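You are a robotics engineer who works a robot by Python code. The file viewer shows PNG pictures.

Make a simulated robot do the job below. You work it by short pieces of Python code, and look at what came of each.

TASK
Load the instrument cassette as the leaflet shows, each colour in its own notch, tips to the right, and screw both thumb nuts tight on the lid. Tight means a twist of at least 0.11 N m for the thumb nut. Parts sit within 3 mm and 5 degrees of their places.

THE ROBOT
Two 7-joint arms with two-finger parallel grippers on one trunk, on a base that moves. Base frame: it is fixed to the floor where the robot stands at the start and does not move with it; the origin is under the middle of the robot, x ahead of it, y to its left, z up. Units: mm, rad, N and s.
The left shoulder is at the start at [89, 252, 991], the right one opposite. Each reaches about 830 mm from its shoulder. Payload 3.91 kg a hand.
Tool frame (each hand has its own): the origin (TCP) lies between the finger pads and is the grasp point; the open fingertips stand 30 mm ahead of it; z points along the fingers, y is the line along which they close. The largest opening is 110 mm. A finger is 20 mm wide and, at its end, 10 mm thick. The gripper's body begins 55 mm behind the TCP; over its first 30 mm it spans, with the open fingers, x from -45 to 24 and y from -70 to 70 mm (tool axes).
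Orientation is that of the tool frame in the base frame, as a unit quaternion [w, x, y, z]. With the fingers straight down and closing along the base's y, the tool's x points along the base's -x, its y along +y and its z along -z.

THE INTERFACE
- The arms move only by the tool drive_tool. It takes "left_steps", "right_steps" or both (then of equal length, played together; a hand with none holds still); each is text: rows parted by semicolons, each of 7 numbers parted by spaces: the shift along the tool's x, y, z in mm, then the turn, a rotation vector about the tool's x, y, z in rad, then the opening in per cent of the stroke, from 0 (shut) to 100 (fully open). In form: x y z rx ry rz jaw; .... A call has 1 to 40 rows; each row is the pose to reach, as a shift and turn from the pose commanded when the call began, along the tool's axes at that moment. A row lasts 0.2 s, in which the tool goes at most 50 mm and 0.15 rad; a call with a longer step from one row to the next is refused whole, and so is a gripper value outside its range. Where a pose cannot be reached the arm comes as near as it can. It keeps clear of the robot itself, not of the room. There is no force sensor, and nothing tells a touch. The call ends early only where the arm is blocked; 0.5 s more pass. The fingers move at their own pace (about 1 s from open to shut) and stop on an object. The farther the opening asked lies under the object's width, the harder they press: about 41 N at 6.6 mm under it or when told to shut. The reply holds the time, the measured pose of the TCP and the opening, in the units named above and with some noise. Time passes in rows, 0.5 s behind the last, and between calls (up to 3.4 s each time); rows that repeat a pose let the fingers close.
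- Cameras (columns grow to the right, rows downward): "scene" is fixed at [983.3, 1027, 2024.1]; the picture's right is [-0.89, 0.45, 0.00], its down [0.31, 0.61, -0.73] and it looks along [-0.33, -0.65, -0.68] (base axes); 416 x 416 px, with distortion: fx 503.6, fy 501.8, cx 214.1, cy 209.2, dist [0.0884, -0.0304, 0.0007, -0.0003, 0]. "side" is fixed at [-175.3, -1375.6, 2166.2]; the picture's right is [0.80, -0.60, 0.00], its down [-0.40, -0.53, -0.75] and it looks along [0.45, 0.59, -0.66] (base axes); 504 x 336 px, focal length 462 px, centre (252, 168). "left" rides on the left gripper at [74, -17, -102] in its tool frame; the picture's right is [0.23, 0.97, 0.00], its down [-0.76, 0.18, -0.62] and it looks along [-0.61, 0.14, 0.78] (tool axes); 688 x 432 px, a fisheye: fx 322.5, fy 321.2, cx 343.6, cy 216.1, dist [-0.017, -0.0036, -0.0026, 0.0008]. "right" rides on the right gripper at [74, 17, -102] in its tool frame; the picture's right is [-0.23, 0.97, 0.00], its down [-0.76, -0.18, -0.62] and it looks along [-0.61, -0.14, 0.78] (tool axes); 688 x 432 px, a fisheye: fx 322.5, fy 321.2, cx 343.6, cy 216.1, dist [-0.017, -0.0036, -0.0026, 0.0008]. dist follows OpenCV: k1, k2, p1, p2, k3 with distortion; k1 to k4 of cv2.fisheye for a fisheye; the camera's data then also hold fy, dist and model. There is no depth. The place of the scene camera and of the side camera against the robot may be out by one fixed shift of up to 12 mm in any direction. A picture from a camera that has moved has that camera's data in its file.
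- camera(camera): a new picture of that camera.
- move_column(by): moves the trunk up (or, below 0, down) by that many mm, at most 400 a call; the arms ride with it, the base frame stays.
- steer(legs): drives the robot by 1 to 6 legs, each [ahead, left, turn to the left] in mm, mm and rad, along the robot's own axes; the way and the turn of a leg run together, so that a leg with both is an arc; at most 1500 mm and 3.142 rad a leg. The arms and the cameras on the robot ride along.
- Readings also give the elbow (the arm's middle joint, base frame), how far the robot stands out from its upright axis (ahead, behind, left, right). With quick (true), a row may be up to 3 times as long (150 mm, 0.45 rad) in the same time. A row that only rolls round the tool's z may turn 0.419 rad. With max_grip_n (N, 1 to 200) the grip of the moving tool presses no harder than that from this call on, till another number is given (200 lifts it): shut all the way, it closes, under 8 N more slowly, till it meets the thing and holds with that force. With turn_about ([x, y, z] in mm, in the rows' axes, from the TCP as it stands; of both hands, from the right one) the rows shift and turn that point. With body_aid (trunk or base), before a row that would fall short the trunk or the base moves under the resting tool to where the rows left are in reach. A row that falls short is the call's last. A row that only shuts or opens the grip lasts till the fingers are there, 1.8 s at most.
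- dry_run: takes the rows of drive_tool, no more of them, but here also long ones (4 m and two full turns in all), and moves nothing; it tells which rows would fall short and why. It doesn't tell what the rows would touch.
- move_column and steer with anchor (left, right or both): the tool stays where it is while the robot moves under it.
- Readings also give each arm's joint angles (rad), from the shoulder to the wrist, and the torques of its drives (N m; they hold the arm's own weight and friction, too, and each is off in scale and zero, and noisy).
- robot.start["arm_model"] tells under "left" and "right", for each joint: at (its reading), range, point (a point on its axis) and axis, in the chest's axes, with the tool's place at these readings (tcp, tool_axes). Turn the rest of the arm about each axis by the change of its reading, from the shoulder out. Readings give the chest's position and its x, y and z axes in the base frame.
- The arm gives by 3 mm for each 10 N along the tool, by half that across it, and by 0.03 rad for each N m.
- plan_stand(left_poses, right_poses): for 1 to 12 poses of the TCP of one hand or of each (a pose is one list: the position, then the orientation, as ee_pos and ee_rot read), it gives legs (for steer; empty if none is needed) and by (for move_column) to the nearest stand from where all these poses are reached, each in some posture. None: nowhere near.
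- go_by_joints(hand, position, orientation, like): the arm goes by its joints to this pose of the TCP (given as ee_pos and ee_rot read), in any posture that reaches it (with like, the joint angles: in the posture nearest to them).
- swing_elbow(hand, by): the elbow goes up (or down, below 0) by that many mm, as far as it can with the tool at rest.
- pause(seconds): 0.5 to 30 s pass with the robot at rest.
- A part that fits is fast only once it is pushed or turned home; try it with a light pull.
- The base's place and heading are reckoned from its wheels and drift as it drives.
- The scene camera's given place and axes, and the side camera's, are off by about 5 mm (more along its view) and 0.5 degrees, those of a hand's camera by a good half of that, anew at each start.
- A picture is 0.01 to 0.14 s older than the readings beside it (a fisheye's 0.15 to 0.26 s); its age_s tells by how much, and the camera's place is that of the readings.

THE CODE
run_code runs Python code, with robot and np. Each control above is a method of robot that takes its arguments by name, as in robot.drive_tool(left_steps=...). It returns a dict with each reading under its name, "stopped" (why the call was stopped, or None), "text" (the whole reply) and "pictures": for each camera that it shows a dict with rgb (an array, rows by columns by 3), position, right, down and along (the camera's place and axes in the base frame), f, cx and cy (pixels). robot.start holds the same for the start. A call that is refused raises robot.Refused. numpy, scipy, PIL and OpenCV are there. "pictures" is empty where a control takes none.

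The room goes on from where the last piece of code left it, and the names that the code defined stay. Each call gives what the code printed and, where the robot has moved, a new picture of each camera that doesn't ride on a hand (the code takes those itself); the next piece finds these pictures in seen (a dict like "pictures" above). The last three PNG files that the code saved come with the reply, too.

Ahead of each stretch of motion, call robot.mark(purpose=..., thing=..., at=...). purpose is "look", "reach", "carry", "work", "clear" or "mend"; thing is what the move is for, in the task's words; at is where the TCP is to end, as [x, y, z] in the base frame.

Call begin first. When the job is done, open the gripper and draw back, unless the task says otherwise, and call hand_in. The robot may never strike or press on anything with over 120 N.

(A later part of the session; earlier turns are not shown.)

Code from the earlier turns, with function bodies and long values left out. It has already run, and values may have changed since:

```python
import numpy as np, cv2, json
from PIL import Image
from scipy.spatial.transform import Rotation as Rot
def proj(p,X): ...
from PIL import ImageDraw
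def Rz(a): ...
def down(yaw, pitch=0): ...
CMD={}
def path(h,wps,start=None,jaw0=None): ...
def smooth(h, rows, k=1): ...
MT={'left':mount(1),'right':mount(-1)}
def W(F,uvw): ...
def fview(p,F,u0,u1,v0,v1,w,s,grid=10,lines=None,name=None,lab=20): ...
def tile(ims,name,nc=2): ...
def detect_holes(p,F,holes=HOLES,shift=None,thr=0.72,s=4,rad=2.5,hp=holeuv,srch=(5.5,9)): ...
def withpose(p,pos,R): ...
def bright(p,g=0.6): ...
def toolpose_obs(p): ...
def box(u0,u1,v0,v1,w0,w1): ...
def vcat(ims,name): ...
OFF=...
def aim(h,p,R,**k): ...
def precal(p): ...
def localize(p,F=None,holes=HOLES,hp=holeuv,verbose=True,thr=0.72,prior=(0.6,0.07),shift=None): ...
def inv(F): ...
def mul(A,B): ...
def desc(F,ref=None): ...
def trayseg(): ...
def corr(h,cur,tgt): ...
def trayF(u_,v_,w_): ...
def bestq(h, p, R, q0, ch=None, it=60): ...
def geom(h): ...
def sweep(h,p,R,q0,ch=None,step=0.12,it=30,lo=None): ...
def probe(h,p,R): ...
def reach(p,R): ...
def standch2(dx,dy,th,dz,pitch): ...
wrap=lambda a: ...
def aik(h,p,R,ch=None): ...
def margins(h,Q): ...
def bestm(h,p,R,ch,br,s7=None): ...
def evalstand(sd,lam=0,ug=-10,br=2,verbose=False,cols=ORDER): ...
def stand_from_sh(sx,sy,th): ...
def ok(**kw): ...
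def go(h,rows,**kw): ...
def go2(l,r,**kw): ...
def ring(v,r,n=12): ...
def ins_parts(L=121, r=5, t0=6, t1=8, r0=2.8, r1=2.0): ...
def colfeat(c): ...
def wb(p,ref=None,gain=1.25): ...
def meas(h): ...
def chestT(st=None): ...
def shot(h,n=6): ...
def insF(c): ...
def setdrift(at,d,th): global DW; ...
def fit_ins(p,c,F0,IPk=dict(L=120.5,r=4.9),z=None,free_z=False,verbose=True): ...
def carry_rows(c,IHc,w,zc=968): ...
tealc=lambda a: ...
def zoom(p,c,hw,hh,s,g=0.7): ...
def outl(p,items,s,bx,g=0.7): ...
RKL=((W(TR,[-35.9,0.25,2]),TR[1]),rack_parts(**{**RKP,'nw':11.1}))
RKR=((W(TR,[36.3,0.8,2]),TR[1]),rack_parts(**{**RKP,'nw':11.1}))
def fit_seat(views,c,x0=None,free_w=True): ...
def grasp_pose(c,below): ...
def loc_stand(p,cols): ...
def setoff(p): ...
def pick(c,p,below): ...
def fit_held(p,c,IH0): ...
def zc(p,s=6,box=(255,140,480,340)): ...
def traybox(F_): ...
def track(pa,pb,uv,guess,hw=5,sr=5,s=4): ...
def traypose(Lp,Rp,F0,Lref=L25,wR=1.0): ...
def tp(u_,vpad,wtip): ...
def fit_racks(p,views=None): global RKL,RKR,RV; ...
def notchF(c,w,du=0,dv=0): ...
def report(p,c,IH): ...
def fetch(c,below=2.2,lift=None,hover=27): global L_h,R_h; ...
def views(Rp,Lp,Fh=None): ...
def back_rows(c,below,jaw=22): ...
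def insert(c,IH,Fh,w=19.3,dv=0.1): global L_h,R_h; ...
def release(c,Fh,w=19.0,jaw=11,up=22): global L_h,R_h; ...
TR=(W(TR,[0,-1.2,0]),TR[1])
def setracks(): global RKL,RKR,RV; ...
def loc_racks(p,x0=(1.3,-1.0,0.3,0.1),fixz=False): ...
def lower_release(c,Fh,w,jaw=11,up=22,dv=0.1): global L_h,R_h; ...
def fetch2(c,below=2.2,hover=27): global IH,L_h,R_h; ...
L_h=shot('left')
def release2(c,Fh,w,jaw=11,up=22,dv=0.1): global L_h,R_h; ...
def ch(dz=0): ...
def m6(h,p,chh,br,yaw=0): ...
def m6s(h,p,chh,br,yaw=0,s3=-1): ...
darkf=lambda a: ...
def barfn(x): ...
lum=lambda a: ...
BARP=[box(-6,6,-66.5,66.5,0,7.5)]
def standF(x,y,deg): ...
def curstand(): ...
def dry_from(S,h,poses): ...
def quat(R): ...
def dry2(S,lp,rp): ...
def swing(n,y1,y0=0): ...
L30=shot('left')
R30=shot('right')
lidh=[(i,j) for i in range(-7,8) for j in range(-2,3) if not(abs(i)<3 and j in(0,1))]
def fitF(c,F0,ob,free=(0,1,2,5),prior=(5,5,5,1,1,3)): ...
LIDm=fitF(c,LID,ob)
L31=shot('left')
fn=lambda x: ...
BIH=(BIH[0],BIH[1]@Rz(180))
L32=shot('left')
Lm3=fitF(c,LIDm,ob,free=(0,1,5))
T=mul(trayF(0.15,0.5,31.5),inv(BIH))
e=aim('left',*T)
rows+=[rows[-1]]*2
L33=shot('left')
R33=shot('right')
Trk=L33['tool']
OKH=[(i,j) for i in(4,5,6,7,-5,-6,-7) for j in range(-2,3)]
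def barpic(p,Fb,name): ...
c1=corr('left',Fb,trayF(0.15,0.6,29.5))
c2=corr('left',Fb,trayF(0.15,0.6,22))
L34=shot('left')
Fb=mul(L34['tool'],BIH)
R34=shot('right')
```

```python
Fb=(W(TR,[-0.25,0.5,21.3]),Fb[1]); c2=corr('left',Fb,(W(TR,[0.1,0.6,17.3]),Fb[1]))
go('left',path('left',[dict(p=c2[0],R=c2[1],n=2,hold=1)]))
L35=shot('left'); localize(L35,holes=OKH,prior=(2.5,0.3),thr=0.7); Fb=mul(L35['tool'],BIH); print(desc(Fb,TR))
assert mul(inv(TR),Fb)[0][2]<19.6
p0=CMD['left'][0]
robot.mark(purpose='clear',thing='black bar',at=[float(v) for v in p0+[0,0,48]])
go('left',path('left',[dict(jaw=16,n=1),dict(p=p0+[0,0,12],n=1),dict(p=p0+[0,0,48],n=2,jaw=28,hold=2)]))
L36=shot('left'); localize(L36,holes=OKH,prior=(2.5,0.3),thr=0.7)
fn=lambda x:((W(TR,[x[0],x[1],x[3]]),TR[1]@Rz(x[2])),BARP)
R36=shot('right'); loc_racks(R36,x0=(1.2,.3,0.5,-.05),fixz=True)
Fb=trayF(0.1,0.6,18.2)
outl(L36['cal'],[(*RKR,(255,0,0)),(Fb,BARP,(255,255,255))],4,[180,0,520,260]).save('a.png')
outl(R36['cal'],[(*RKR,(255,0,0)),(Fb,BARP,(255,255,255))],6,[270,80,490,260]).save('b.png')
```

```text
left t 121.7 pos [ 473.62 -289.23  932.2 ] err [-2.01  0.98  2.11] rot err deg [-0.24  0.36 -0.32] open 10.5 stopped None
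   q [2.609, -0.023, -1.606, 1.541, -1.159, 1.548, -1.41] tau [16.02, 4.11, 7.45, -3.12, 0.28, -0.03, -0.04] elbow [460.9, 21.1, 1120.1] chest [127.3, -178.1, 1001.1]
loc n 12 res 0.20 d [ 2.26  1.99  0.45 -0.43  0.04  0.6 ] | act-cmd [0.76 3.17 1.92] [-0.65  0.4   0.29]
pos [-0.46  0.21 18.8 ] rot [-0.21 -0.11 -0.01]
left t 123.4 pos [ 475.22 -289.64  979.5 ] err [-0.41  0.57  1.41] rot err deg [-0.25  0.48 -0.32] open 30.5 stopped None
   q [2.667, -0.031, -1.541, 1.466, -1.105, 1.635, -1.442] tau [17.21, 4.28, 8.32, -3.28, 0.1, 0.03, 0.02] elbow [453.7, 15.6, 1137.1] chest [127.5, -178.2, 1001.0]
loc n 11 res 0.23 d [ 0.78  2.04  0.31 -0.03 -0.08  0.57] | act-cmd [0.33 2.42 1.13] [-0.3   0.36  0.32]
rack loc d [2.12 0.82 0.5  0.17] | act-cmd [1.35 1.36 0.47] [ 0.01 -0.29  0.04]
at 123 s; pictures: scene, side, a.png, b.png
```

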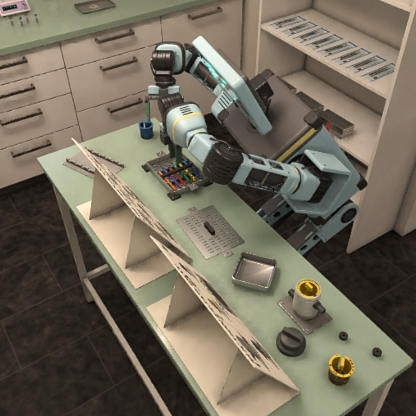

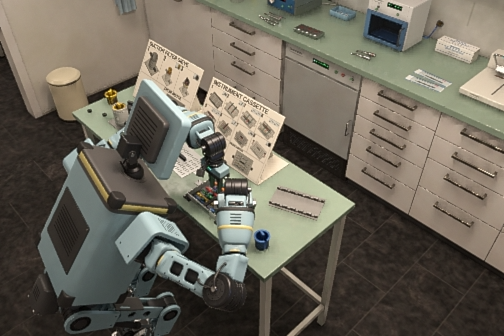

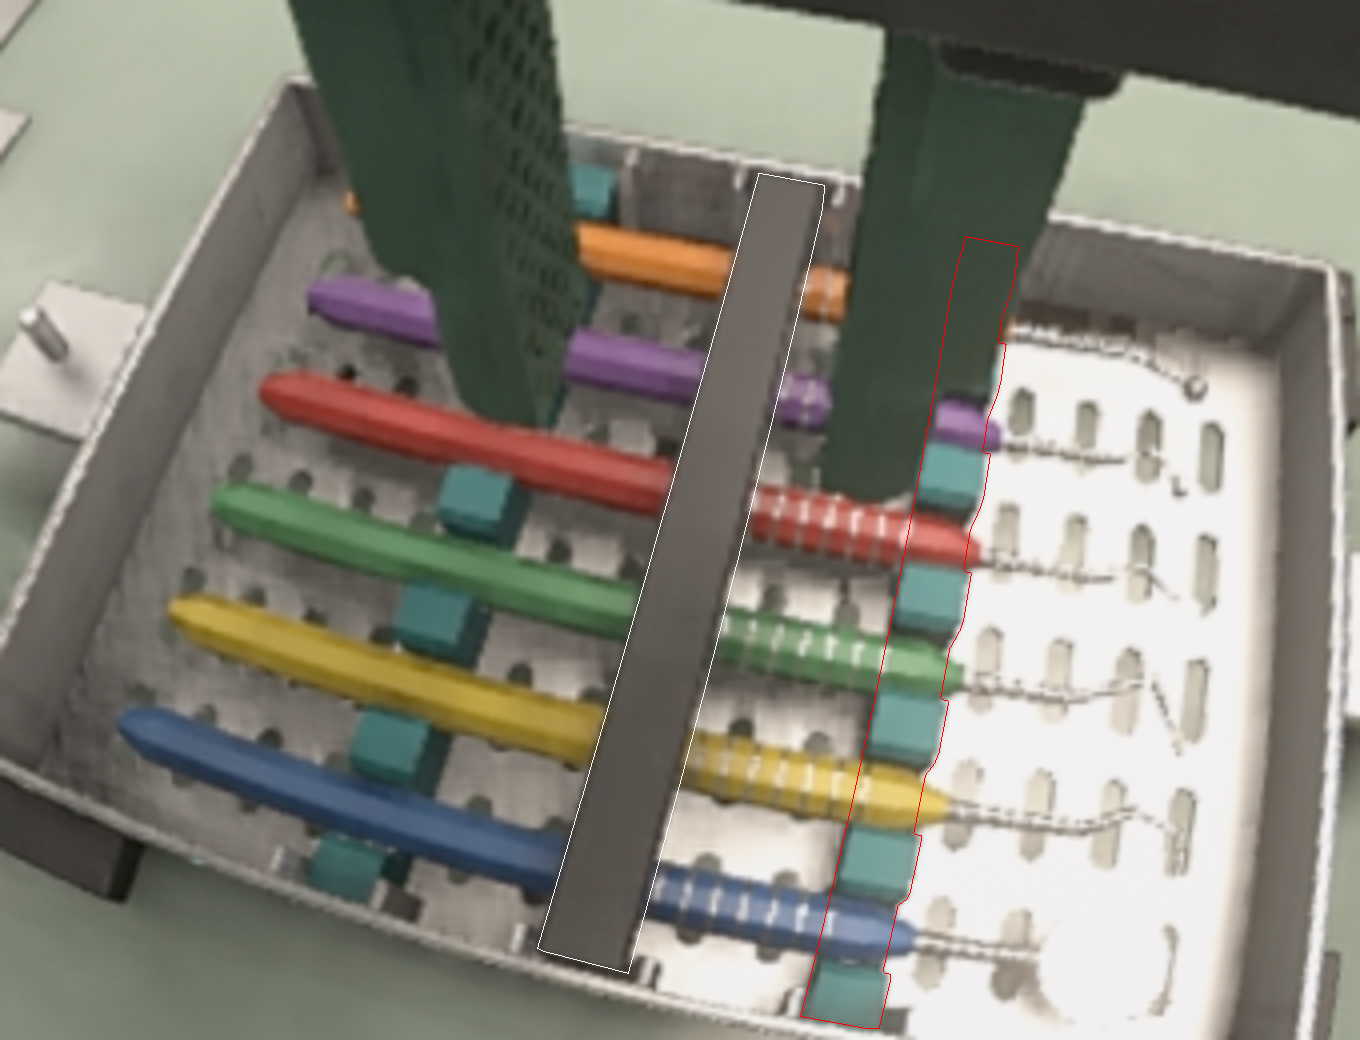

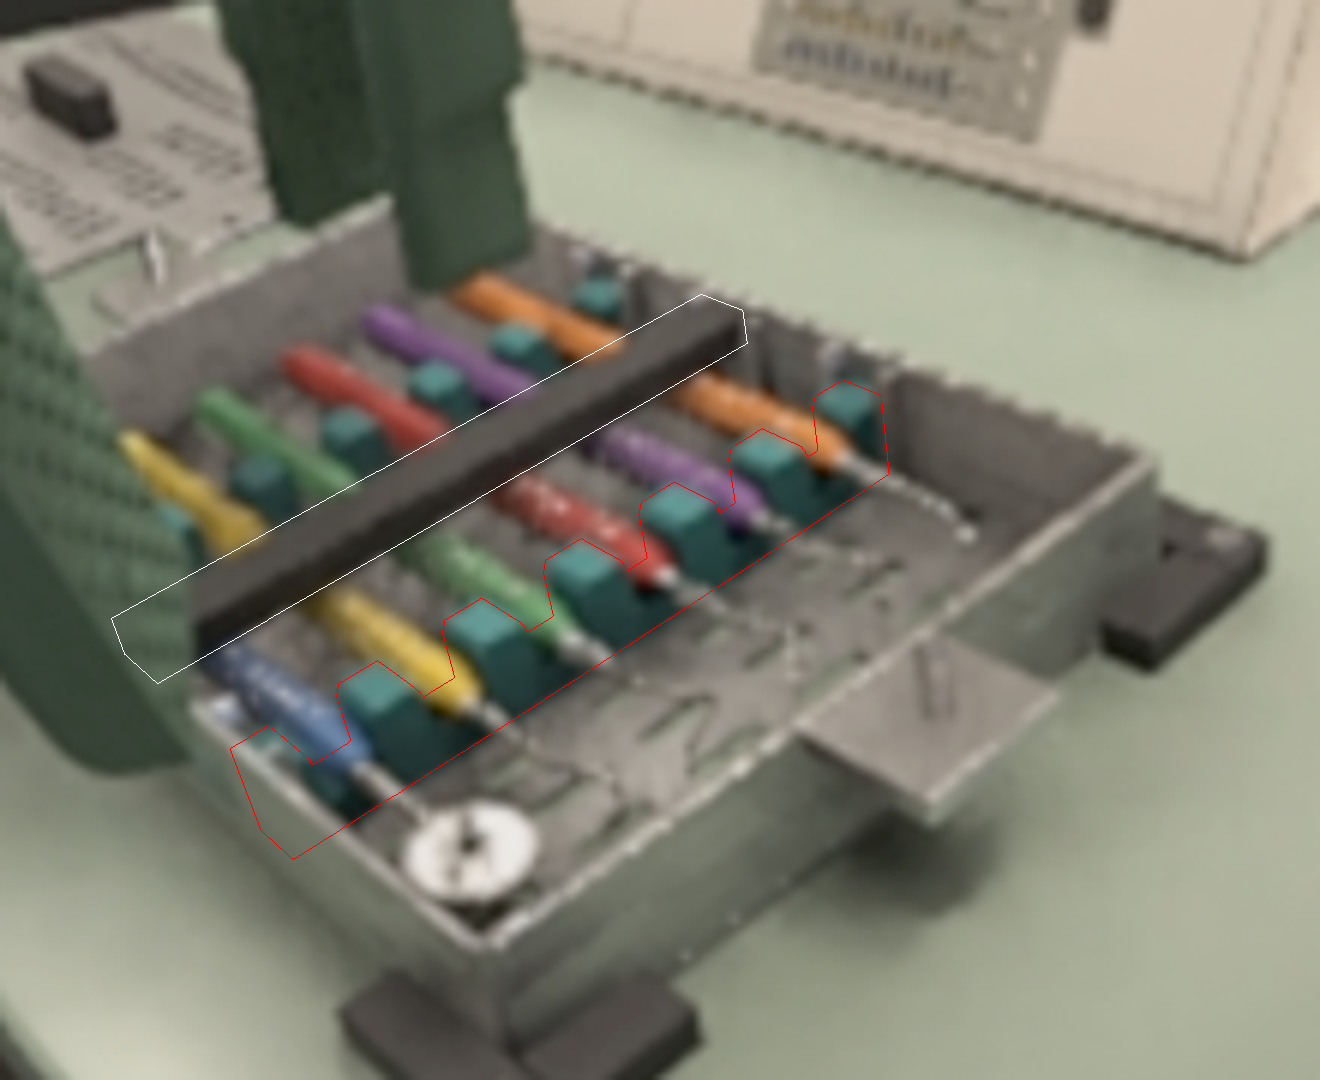

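```python
def cyl(u,v,r,w0,w1,n=20):
    a=np.arange(n)*2*np.pi/n; return np.array([[u+r*np.cos(t),v+r*np.sin(t),w] for w in(w0,w1) for t in a])
def crop_on(c,F,parts,s,pad=12,g=0.8,extra=[],col=(255,0,0),half=None):
    uv=proj(c,W(F,np.concatenate(parts))); m=uv.mean(0)
    b=np.r_[uv.min(0)-pad,uv.max(0)+pad] if half is None else np.r_[m-half,m+half]
    b=np.clip(b,0,[688,432,688,432]).astype(int)
    return outl(c,[(F,[q],col) for q in parts]+extra,s,b,g)
c32=L32.copy(); Tn=mul(mul(LIDm,inv(Lm3)),toolpose_obs(L32)); t_,M_=MT['left']; c32=withpose(L32,Tn[0]+Tn[1]@t_,Tn[1]@M_)
ims=[]
for c,u in((L36['cal'],-112),(L36['cal'],112),(L33['cal'],-112),(L33['cal'],112),(R30['cal'],-112),(R30['cal'],112),(R36['cal'],112),(L_h['cal'],-112)):
    ims.append(crop_on(c,TR,[cyl(u,0.5,2.5,26,39),box(np.sign(u)*100,np.sign(u)*124,-13.5,14.5,25.99,26)],8,half=24))
tile(ims,'a.png',4)
c=precal(L30); ob,_=detect_holes(c,LIDm,lidh,srch=(3,3)); F30=fitF(c,LIDm,ob,free=range(6))
c31=precal(L31); ob,_=detect_holes(c31,LIDm,lidh,srch=(3,3)); F31=fitF(c31,LIDm,ob,free=range(6))
c32=precal(L32); ob,_=detect_holes(c32,LIDm,lidh,srch=(3,3)); F32=fitF(c32,LIDm,ob,free=range(6))
ims=[fview(bright(cc,1.2),FF,90,130,-20,20,2,11,grid=2,lab=10) for cc,FF in((c,F30),(c31,F31),(c32,F32))]
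ims+=[crop_on(cc,FF,[box(-25,25,-5,6,2,20)],4,half=55) for cc,FF in((c,F30),(c31,F31))]
tile(ims,'b.png',3)
```

```text
fitF n 46 res 0.09 [0.01 0.01 0.05 0.1  0.21 0.09]
fitF n 45 res 0.08 [-0.43  0.68 -0.7   0.06  0.15  0.1 ]
fitF n 20 res 0.12 [ 1.44  1.29 -0.73  0.33 -0.1  -0.1 ]
at 123 s; pictures: a.png, b.png
```

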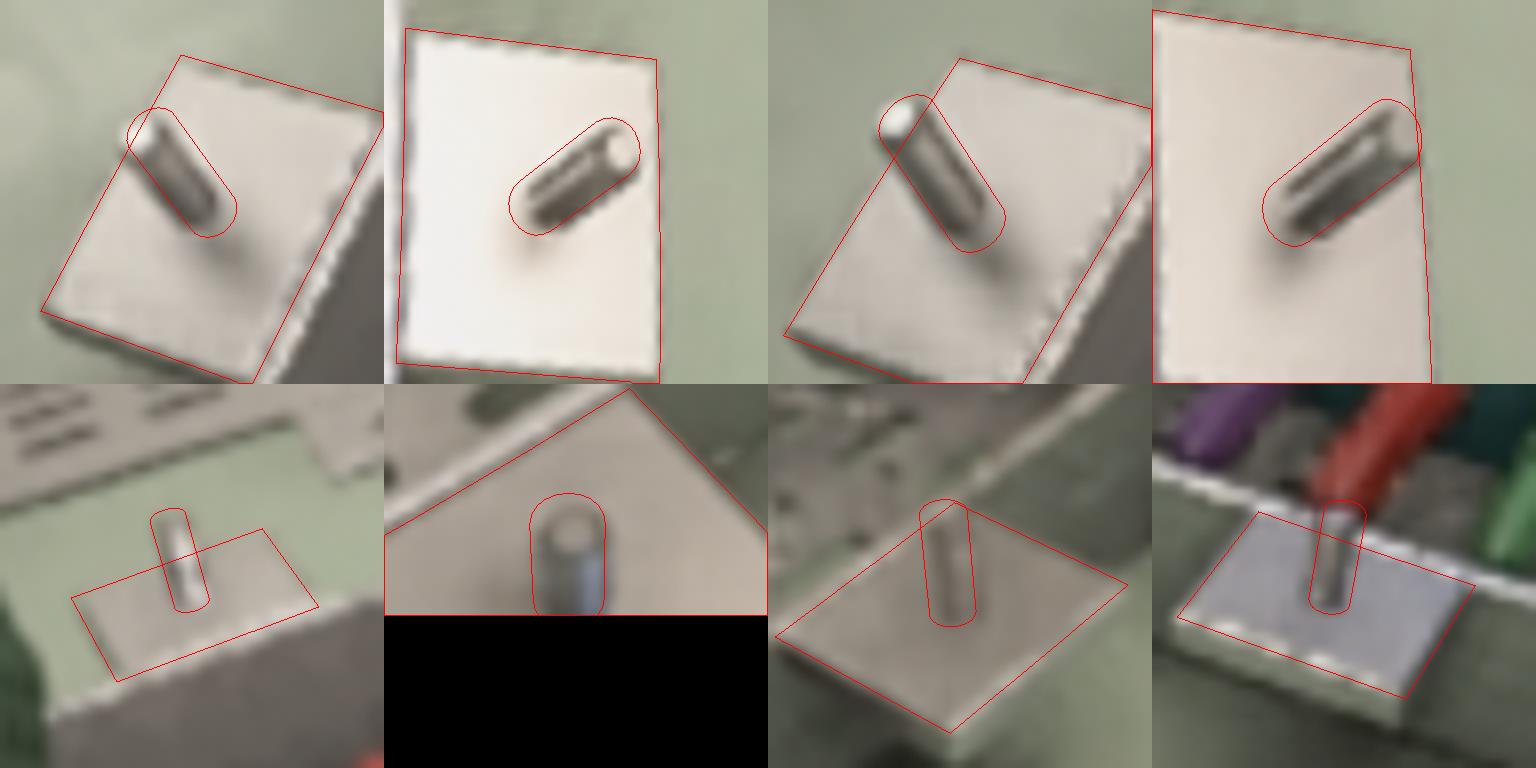

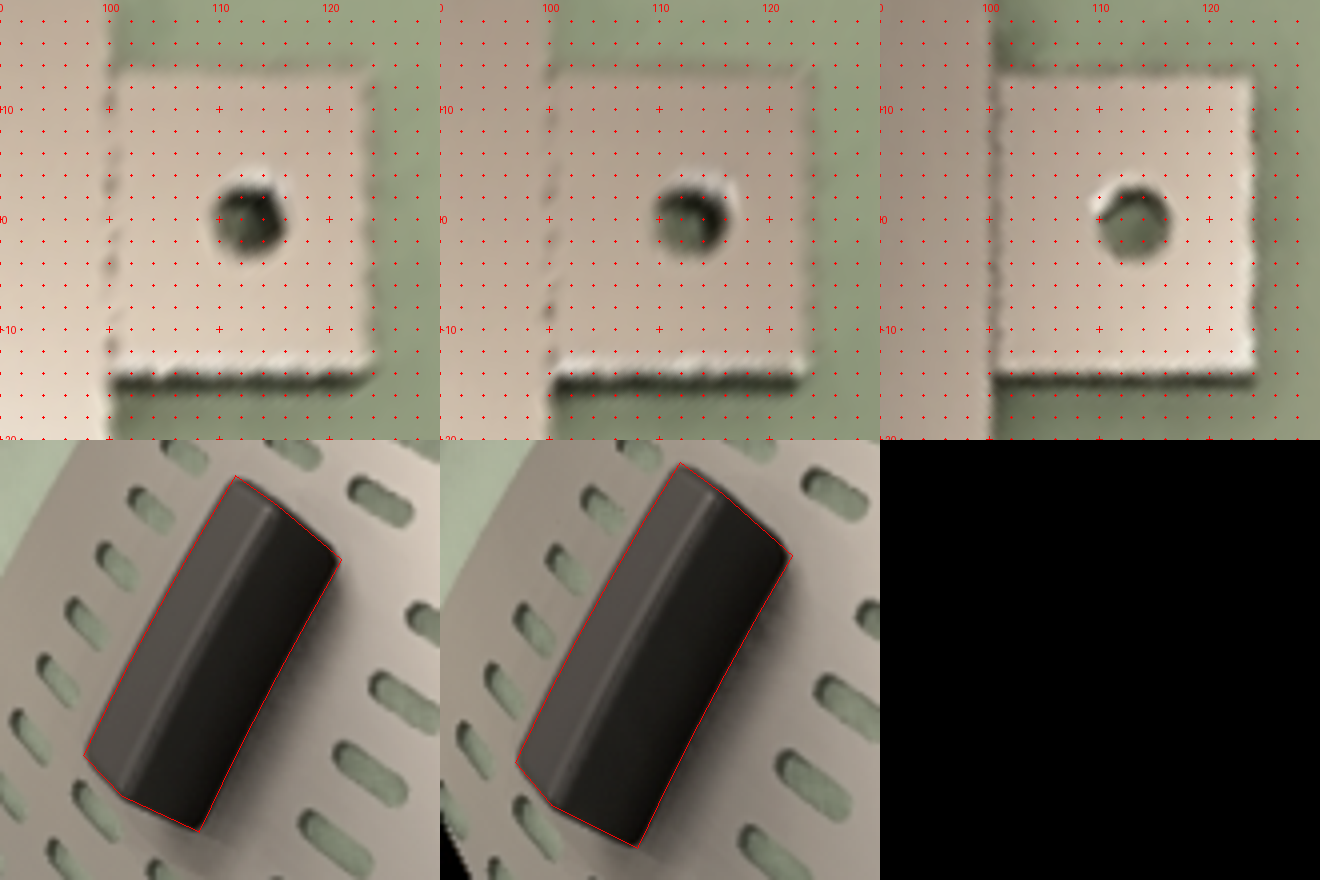

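```python
ims=[]
for c,u in((L36['cal'],-113),(L36['cal'],113),(L33['cal'],-113),(L33['cal'],113),(R30['cal'],-113),(R30['cal'],113),(R36['cal'],113),(L_h['cal'],-113)):
    ims.append(crop_on(c,TR,[cyl(u,0,2.5,37.99,38),cyl(u,0,2.5,25.99,26),box(np.sign(u)*100,np.sign(u)*124,-14,14,25.99,26)],10,half=19))
tile(ims,'a.png',4)
```

```text
at 123 s; pictures: a.png
```

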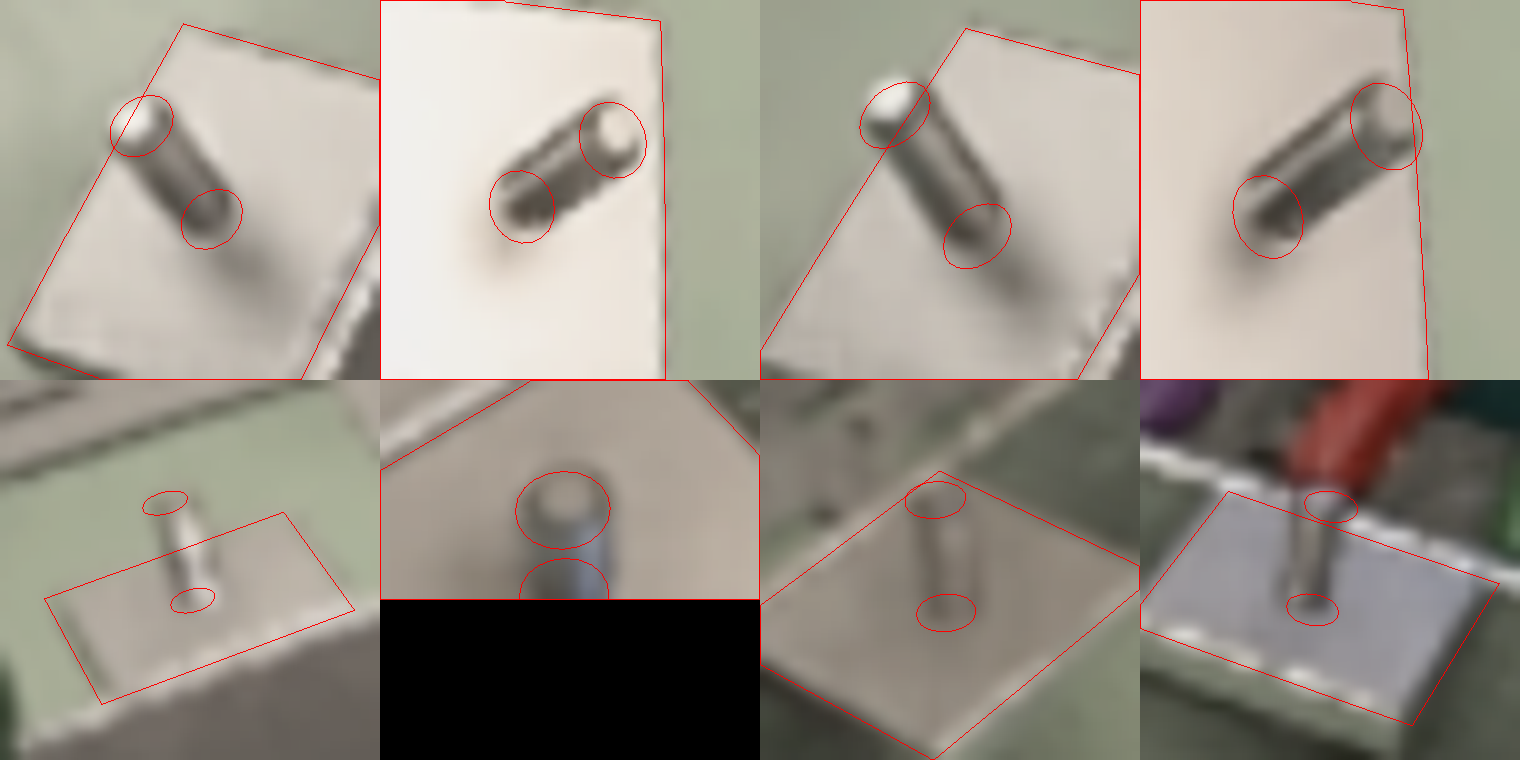

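```python
LIDn=(Lm3[0],Lm3[1]); OFF['left']=(np.array([-0.3,0.4,0.9]),np.radians([-0.2,0.2,-0.25]))
YL=np.degrees(np.arctan2(LIDn[1][1,1],LIDn[1][0,1]))+90; gl=W(LIDn,[0,0.3,36.5]); print(YL,gl)
e=aim('left',gl+[0,0,20],down(YL))
rows=path('left',[dict(p=e['p']+[-2,-10,30],R=down(YL-3),n=11),dict(p=e['p'],R=e['R'],n=2)]); rows=smooth('left',rows); rows+=[rows[-1]]*2
robot.mark(purpose='reach',thing='lid',at=[float(v) for v in gl])
go('left',rows)
L37=shot('left'); R37=shot('right',10); c=precal(L37); ob,sh=detect_holes(c,LIDn,lidh,srch=(4,4)); F37=fitF(c,LIDn,ob); F37b=fitF(c,LIDn,ob,free=range(6))
print(mul(inv(toolpose_obs(L37)),F37b))
HANDLE=[box(-25,25,-5,5.5,2,20)]
outl(c,[(F37b,HANDLE,(255,0,0))],2,[0,0,688,432],g=1).save('a.png')
loc_racks(R37,x0=(1.5,.5,0.5,0),fixz=True)
outl(R37['cal'],[(*RKR,(255,0,0))],6,[270,60,490,260]).save('b.png')
```

```text
93.62304295505936 [497.06  15.44 917.31]
left t 126.5 pos [497.88  15.84 938.6 ] err [0.52 0.8  2.19] rot err deg [-0.28  0.28 -0.39] open 30.5 stopped None
   q [2.677, 0.892, -1.679, 2.101, -1.183, 1.644, -0.237] tau [15.21, -2.16, 8.34, -3.36, 0.04, -0.02, 0.02] elbow [380.1, 301.9, 1091.7] chest [129.6, -178.1, 1002.4]
fitF n 27 res 0.30 [ 1.34 -0.71  0.25 -0.29]
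fitF n 27 res 0.19 [ 1.34 -0.68  0.28 -0.43 -0.34 -0.23]
(array([ 2.09,  1.69, 56.67]), array([[ 1.  ,  0.  , -0.  ],
       [ 0.  , -1.  , -0.01],
       [-0.  ,  0.01, -1.  ]]))
rack loc d [2.72 0.28 0.5  0.04] | act-cmd [1.63 0.75 0.64] [ 0.08 -0.2  -0.08]
at 127 s; pictures: scene, side, a.png, b.png
```

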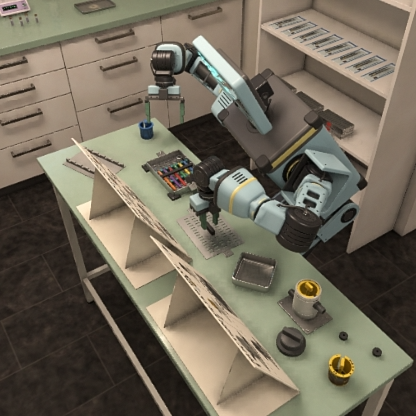

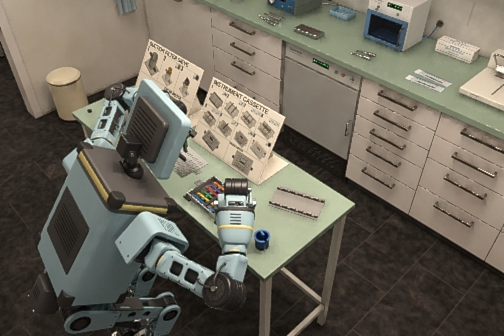

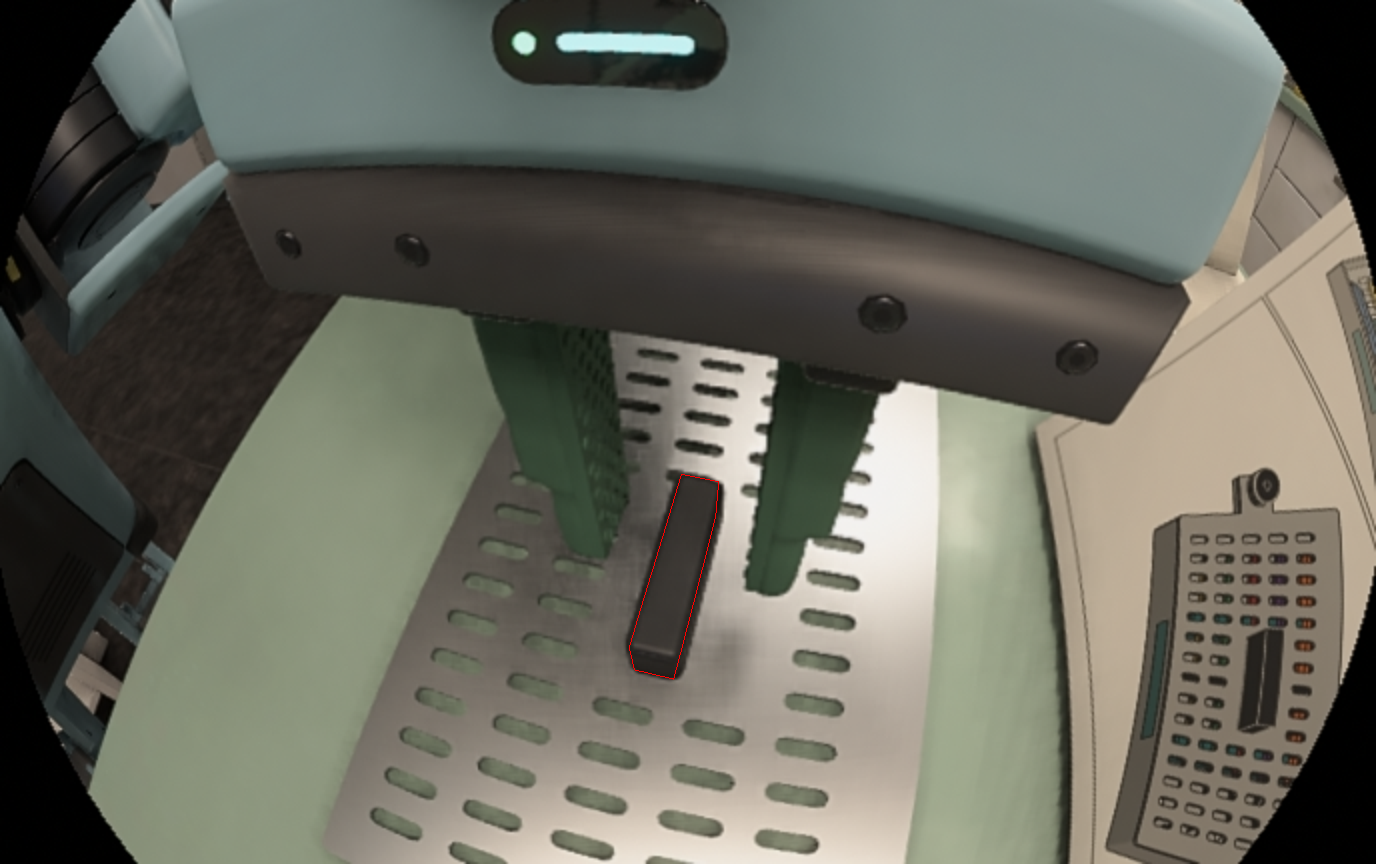

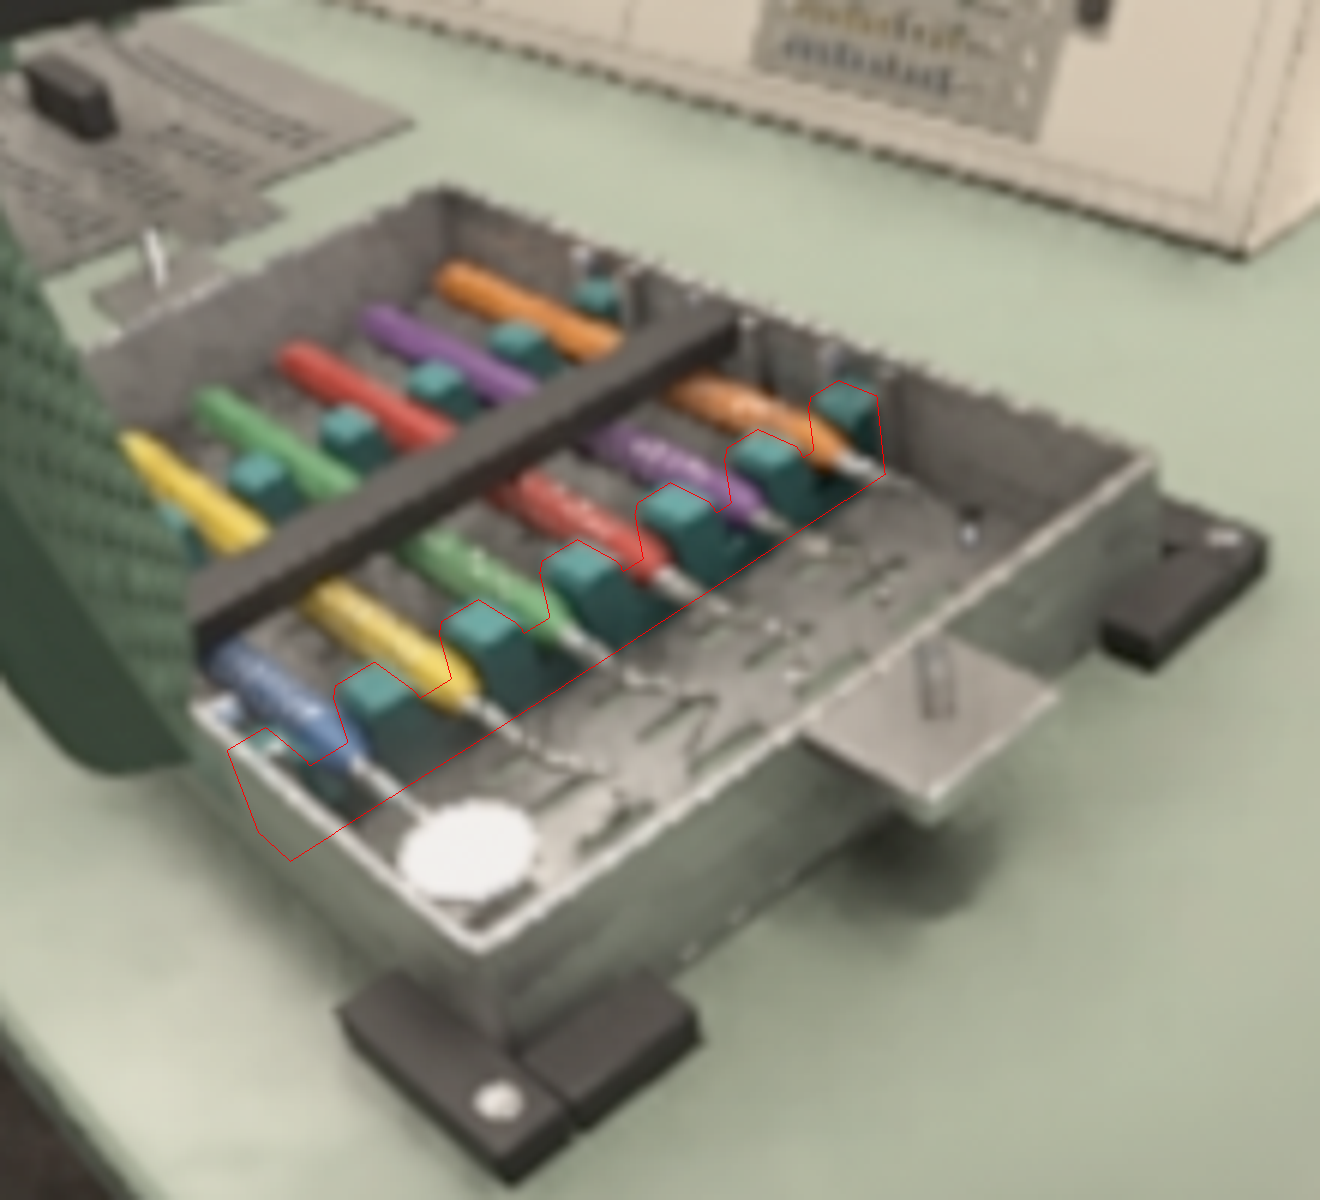

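```python
T37=toolpose_obs(L37); LIDn=F37
YL=np.degrees(np.arctan2(F37[1][1,1],F37[1][0,1]))+90; gl=W(F37,[0,0.25,36.5])
c1=corr('left',T37,(gl,down(YL))); print(c1[0]-CMD['left'][0],YL)
go('left',path('left',[dict(p=c1[0],R=c1[1],n=2,hold=1),dict(jaw=0,n=1)]))
L38=shot('left'); c=precal(L38); ob,sh=detect_holes(c,LIDn,lidh,srch=(4,4)); F38=fitF(c,LIDn,ob,free=range(6))
LIH=mul(inv(toolpose_obs(L38)),F38); print(LIH[0],np.degrees(Rot.from_matrix(LIH[1]@np.diag([1,-1,-1])).as_rotvec()))
outl(c,[(F38,HANDLE,(255,0,0))],2,[0,0,688,432],g=1).save('a.png')
```

```text
[ -1.41  -2.29 -20.2 ] 93.33529804259797
left t 127.8 pos [496.56  13.25 916.7 ] err [0.61 0.5  0.48] rot err deg [-0.07  0.04 -0.18] open 13.3 stopped None
   q [2.642, 0.894, -1.695, 2.138, -1.227, 1.614, -0.213] tau [13.65, -1.55, 8.27, -2.08, 0.04, -0.06, 0.04] elbow [384.0, 303.6, 1084.4] chest [129.7, -178.0, 1002.4]
fitF n 24 res 0.22 [ 0.73 -0.46 -0.68 -0.22 -0.37  0.13]
[ 0.36  0.62 36.88] [-0.45  0.61  0.08]
at 128 s; pictures: scene, side, a.png
```

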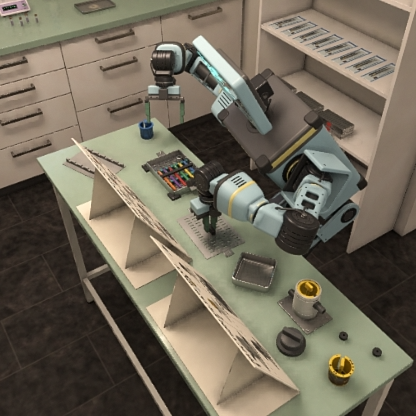

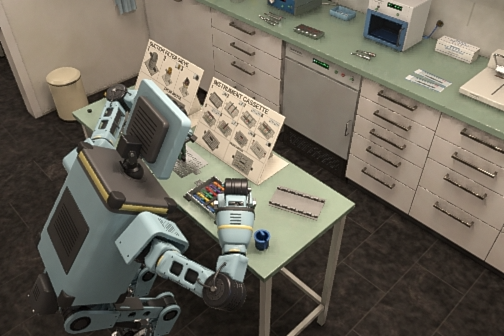

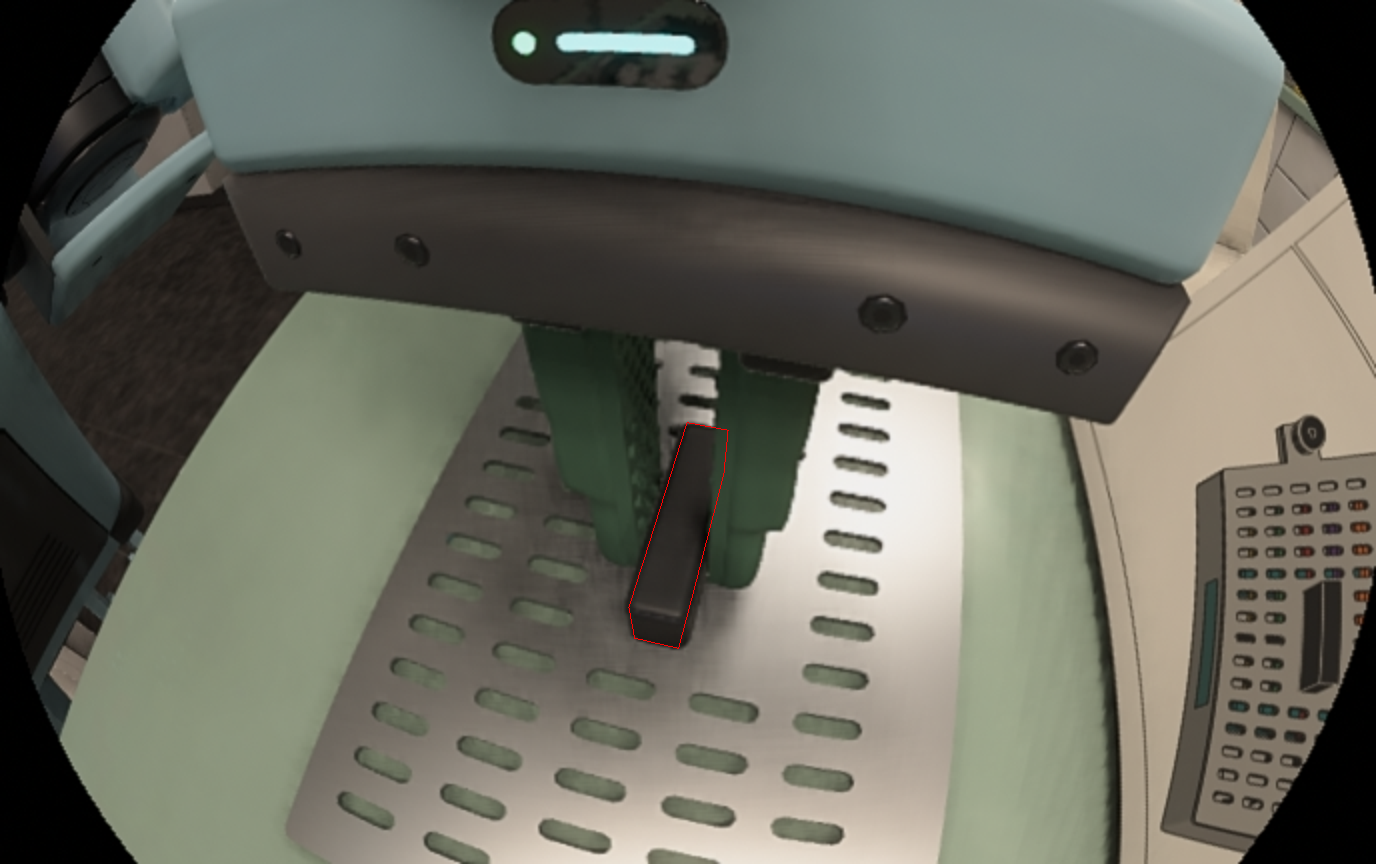

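```python
LIHv=(np.array([0.4,0.1,36.7]),np.diag([1.,-1,-1])@Rz(-0.08))
OFF['left']=(np.array([1.0,2.0,0.6]),np.radians([-0.15,0.2,0.1]))
T=mul(trayF(0,0.2,44),inv(LIHv)); e=aim('left',*T); p0=CMD['left'][0]
Tf=mul(trayF(0,0.2,26),inv(LIHv))
robot.mark(purpose='carry',thing='lid',at=[float(v) for v in Tf[0]])
rows=path('left',[dict(p=p0+[0,0,20],n=1),dict(p=p0+[-2,-12,52],n=1),dict(p=np.r_[p0[:2]+[-5,-50],982],n=1),dict(p=np.r_[e['p'][:2]+[1,12],982],R=e['R'],n=7),dict(p=e['p']+[0,0,10],n=1),dict(p=e['p'],n=1)])
rows=smooth('left',rows); rows+=[rows[-1]]*2
print([np.round(r[0]).tolist() for r in rows])
go('left',rows)
L39=shot('left'); R39=shot('right',10)
c=precal(L39); Fl=mul(toolpose_obs(L39),LIH); ob,sh=detect_holes(c,Fl,lidh,srch=(3,3),thr=0.6); F39=fitF(c,Fl,ob,free=range(6)); print(desc(F39,TR))
Image.fromarray(bright(L39,0.9)['rgb']).rotate(180).resize((1376,864),Image.BICUBIC).save('a.png')
zoom(R39,(380,160),110,100,6).save('b.png')
```

```text
[[495.0, 10.0, 939.0], [494.0, -6.0, 964.0], [491.0, -36.0, 979.0], [489.0, -72.0, 982.0], [487.0, -106.0, 982.0], [485.0, -140.0, 982.0], [483.0, -174.0, 982.0], [480.0, -209.0, 982.0], [478.0, -243.0, 982.0], [477.0, -272.0, 979.0], [476.0, -286.0, 971.0], [475.0, -289.0, 961.0], [475.0, -289.0, 961.0], [475.0, -289.0, 961.0]]
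left t 130.7 pos [ 474.63 -287.33  962.1 ] err [-0.68  1.83  1.19] rot err deg [-0.32  0.35 -0.6 ] open 13.2 stopped None
   q [2.672, -0.017, -1.588, 1.508, -1.101, 1.576, 0.127] tau [17.59, 5.75, 8.73, -3.53, 0.06, -0.03, -0.1] elbow [455.4, 21.1, 1138.2] chest [128.8, -177.9, 999.8]
fitF n 33 res 0.24 [-0.1   0.03 -0.7   0.46  0.1  -0.11]
pos [-0.22 -1.9  43.56] rot [-0.15 -0.59 -0.81]
at 131 s; pictures: scene, side, a.png, b.png
```

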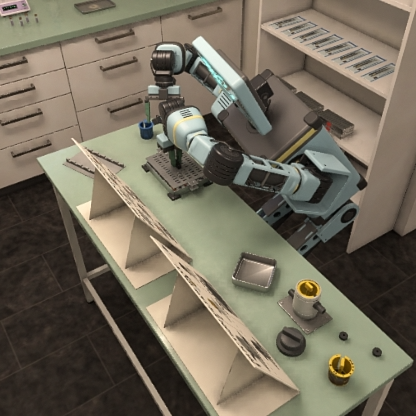

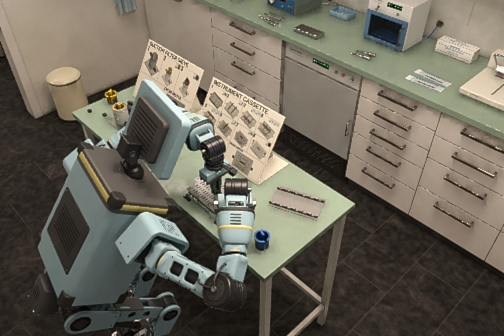

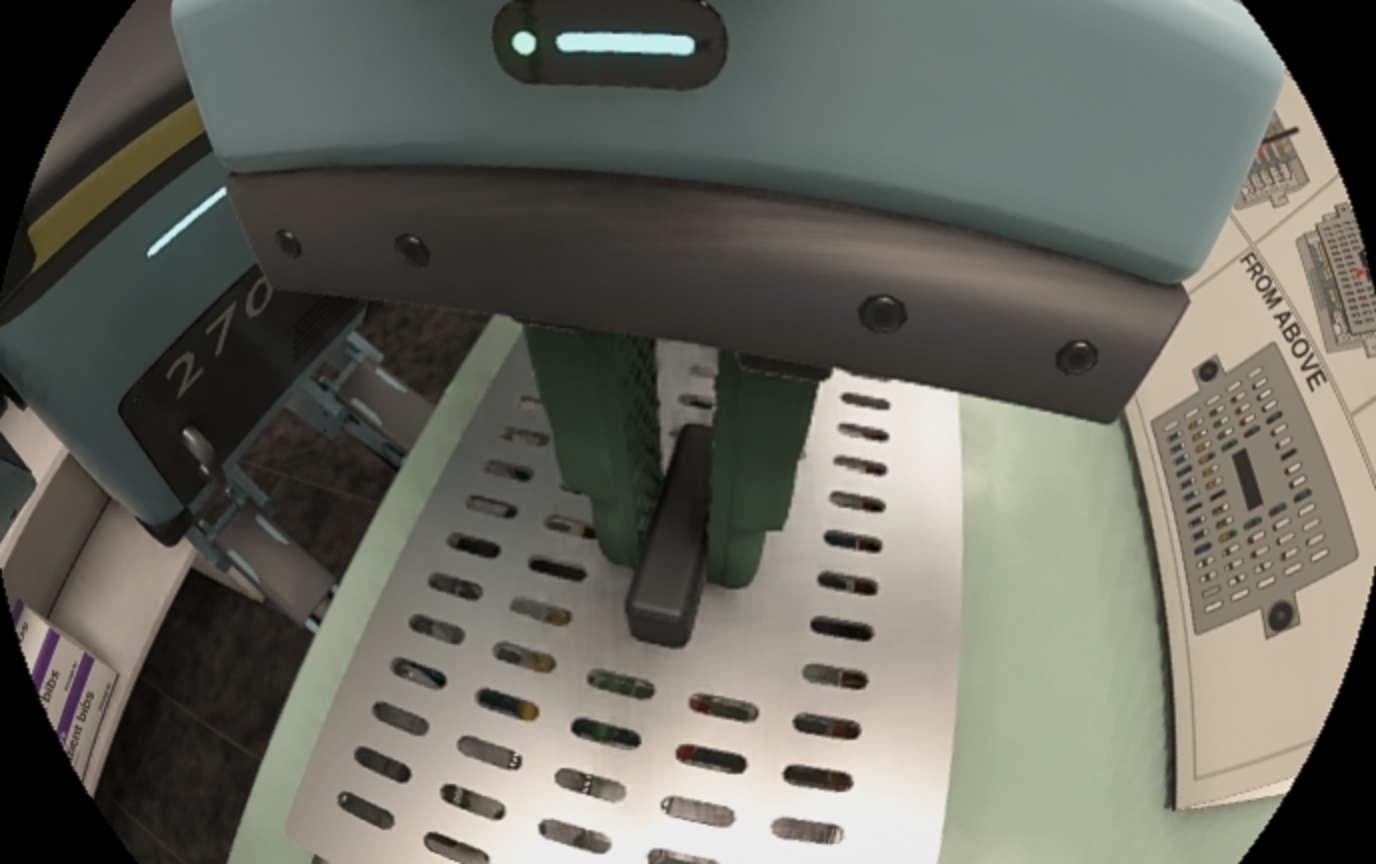

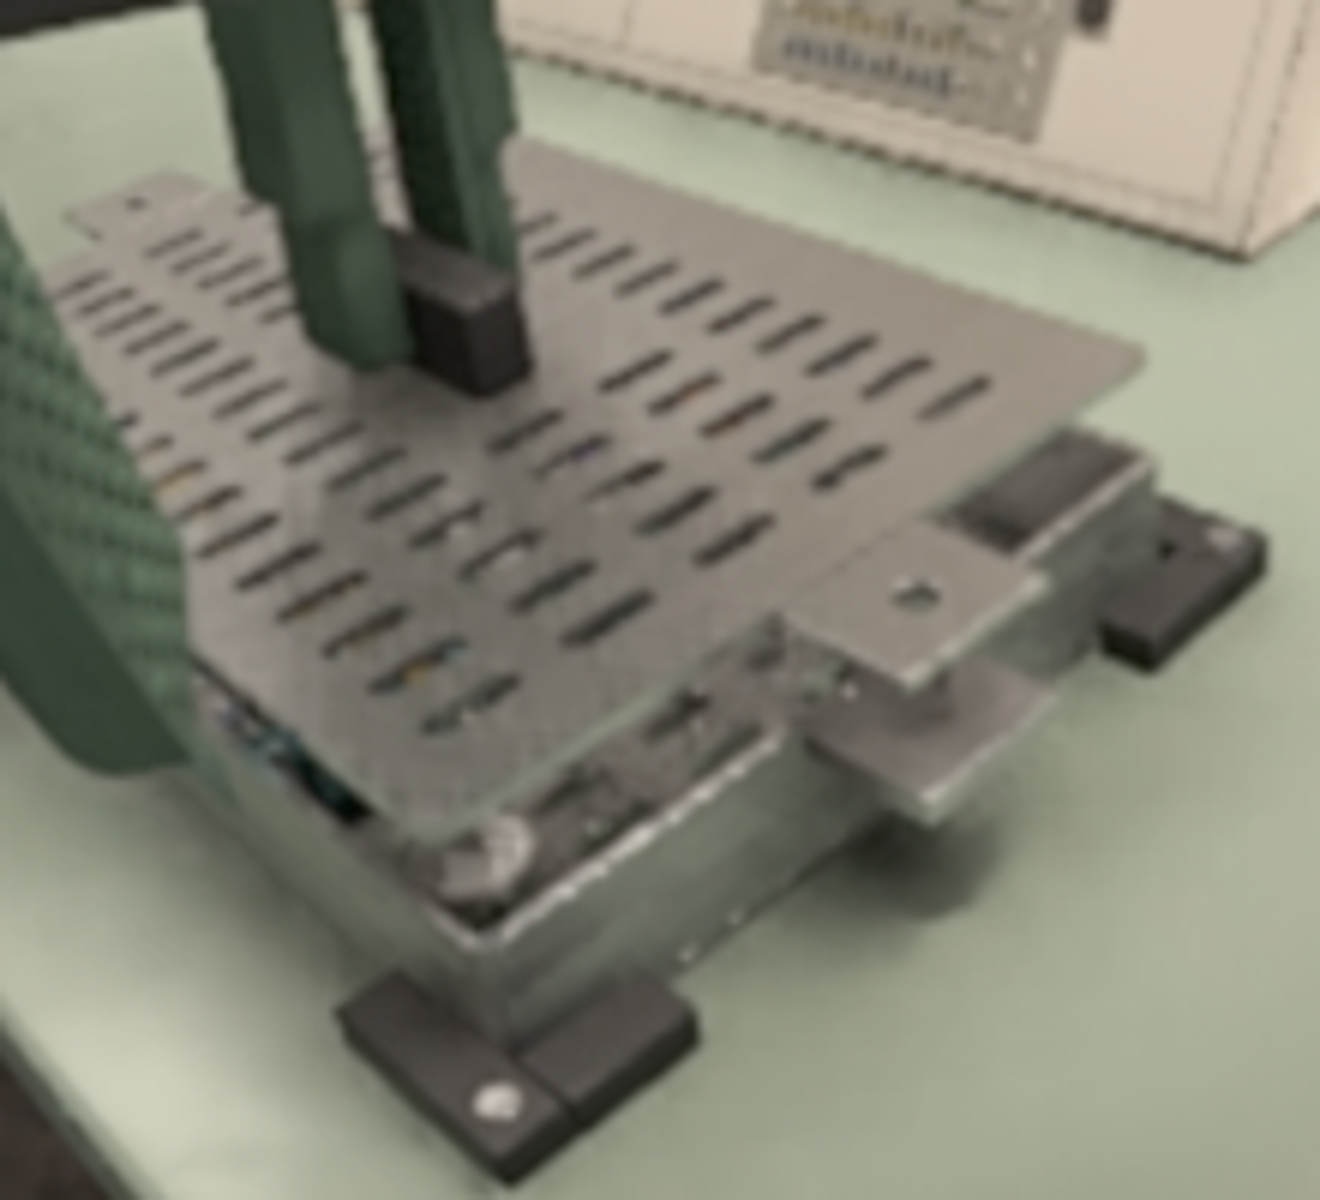

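```python
def zc(p,c,hw=16,s=14,g=1.0,lab=None):
    c=np.round(c).astype(int); a=p['rgb'][c[1]-hw:c[1]+hw,c[0]-hw:c[0]+hw].astype(float); lo,hi=np.percentile(a,1),np.percentile(a,99.5); a=np.clip((a-lo)/(hi-lo),0,1)*255
    im=Image.fromarray(a.astype(np.uint8)).resize((2*hw*s,2*hw*s),Image.BICUBIC); d=ImageDraw.Draw(im)
    for x in range(c[0]-hw,c[0]+hw):
        for y in range(c[1]-hw,c[1]+hw):
            if x%5==0 and y%5==0:
                X=(x-c[0]+hw+.5)*s; Y=(y-c[1]+hw+.5)*s; d.line([(X-2,Y),(X+2,Y)],fill=(255,0,0)); d.line([(X,Y-2),(X,Y+2)],fill=(255,0,0))
                if y<c[1]-hw+5: d.text((X-8,0),str(x),fill=(255,0,0))
                if x<c[0]-hw+5: d.text((0,Y-5),str(y),fill=(255,0,0))
    return im
cR=R37['cal']
pts={'SRtop':[113,0.1,38.7],'SLtop':[-113,0.1,38.7],'FR':[100,-69,26],'BR':[100,69.6,26],'BL':[-100,69.6,26],'ear':[124,-14,26]}
for k,v in pts.items(): print(k,proj(cR,W(TR,v)))
ims=[zc(R37,proj(cR,W(TR,v))[0]+o,hw=16,s=13) for v,o in zip(pts.values(),[(0,-5),(0,-3),(0,0),(0,0),(0,0),(0,0)])]
tile(ims,'a.png',3)
print([proj(cR,W(TR,[u,0,46])) for u in(113,-113)])
ims=[zc(R39,proj(cR,W(TR,[u,0,46]))[0],hw=16,s=13) for u in(113,-113)]+[zc(p,(407,77),hw=16,s=13) for p in(R37,R39)]
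tile(ims,'b.png',2)
G0=np.array([[407,77],[286,170],[300,152],[365,235],[330,238]],float); print(track(R37,R39,G0,G0,hw=8,sr=2,s=8))
```

```text
SRtop [[335.72 152.26]]
SLtop [[467.11 220.29]]
FR [[409.78  99.92]]
BR [[297.57 183.57]]
BL [[417.64 229.15]]
ear [[335.86 125.42]]
[array([[336.52, 159.41]]), array([[468.55, 225.31]])]
[(array([407.12,  76.88]), np.float32(0.99494004)), (array([286.12, 169.88]), np.float32(0.9898939)), (array([300.12, 151.88]), np.float32(0.9984251)), (array([365.62, 235.  ]), np.float32(0.9711307)), (array([330.25, 237.88]), np.float32(0.9931284))]
at 131 s; pictures: a.png, b.png
```

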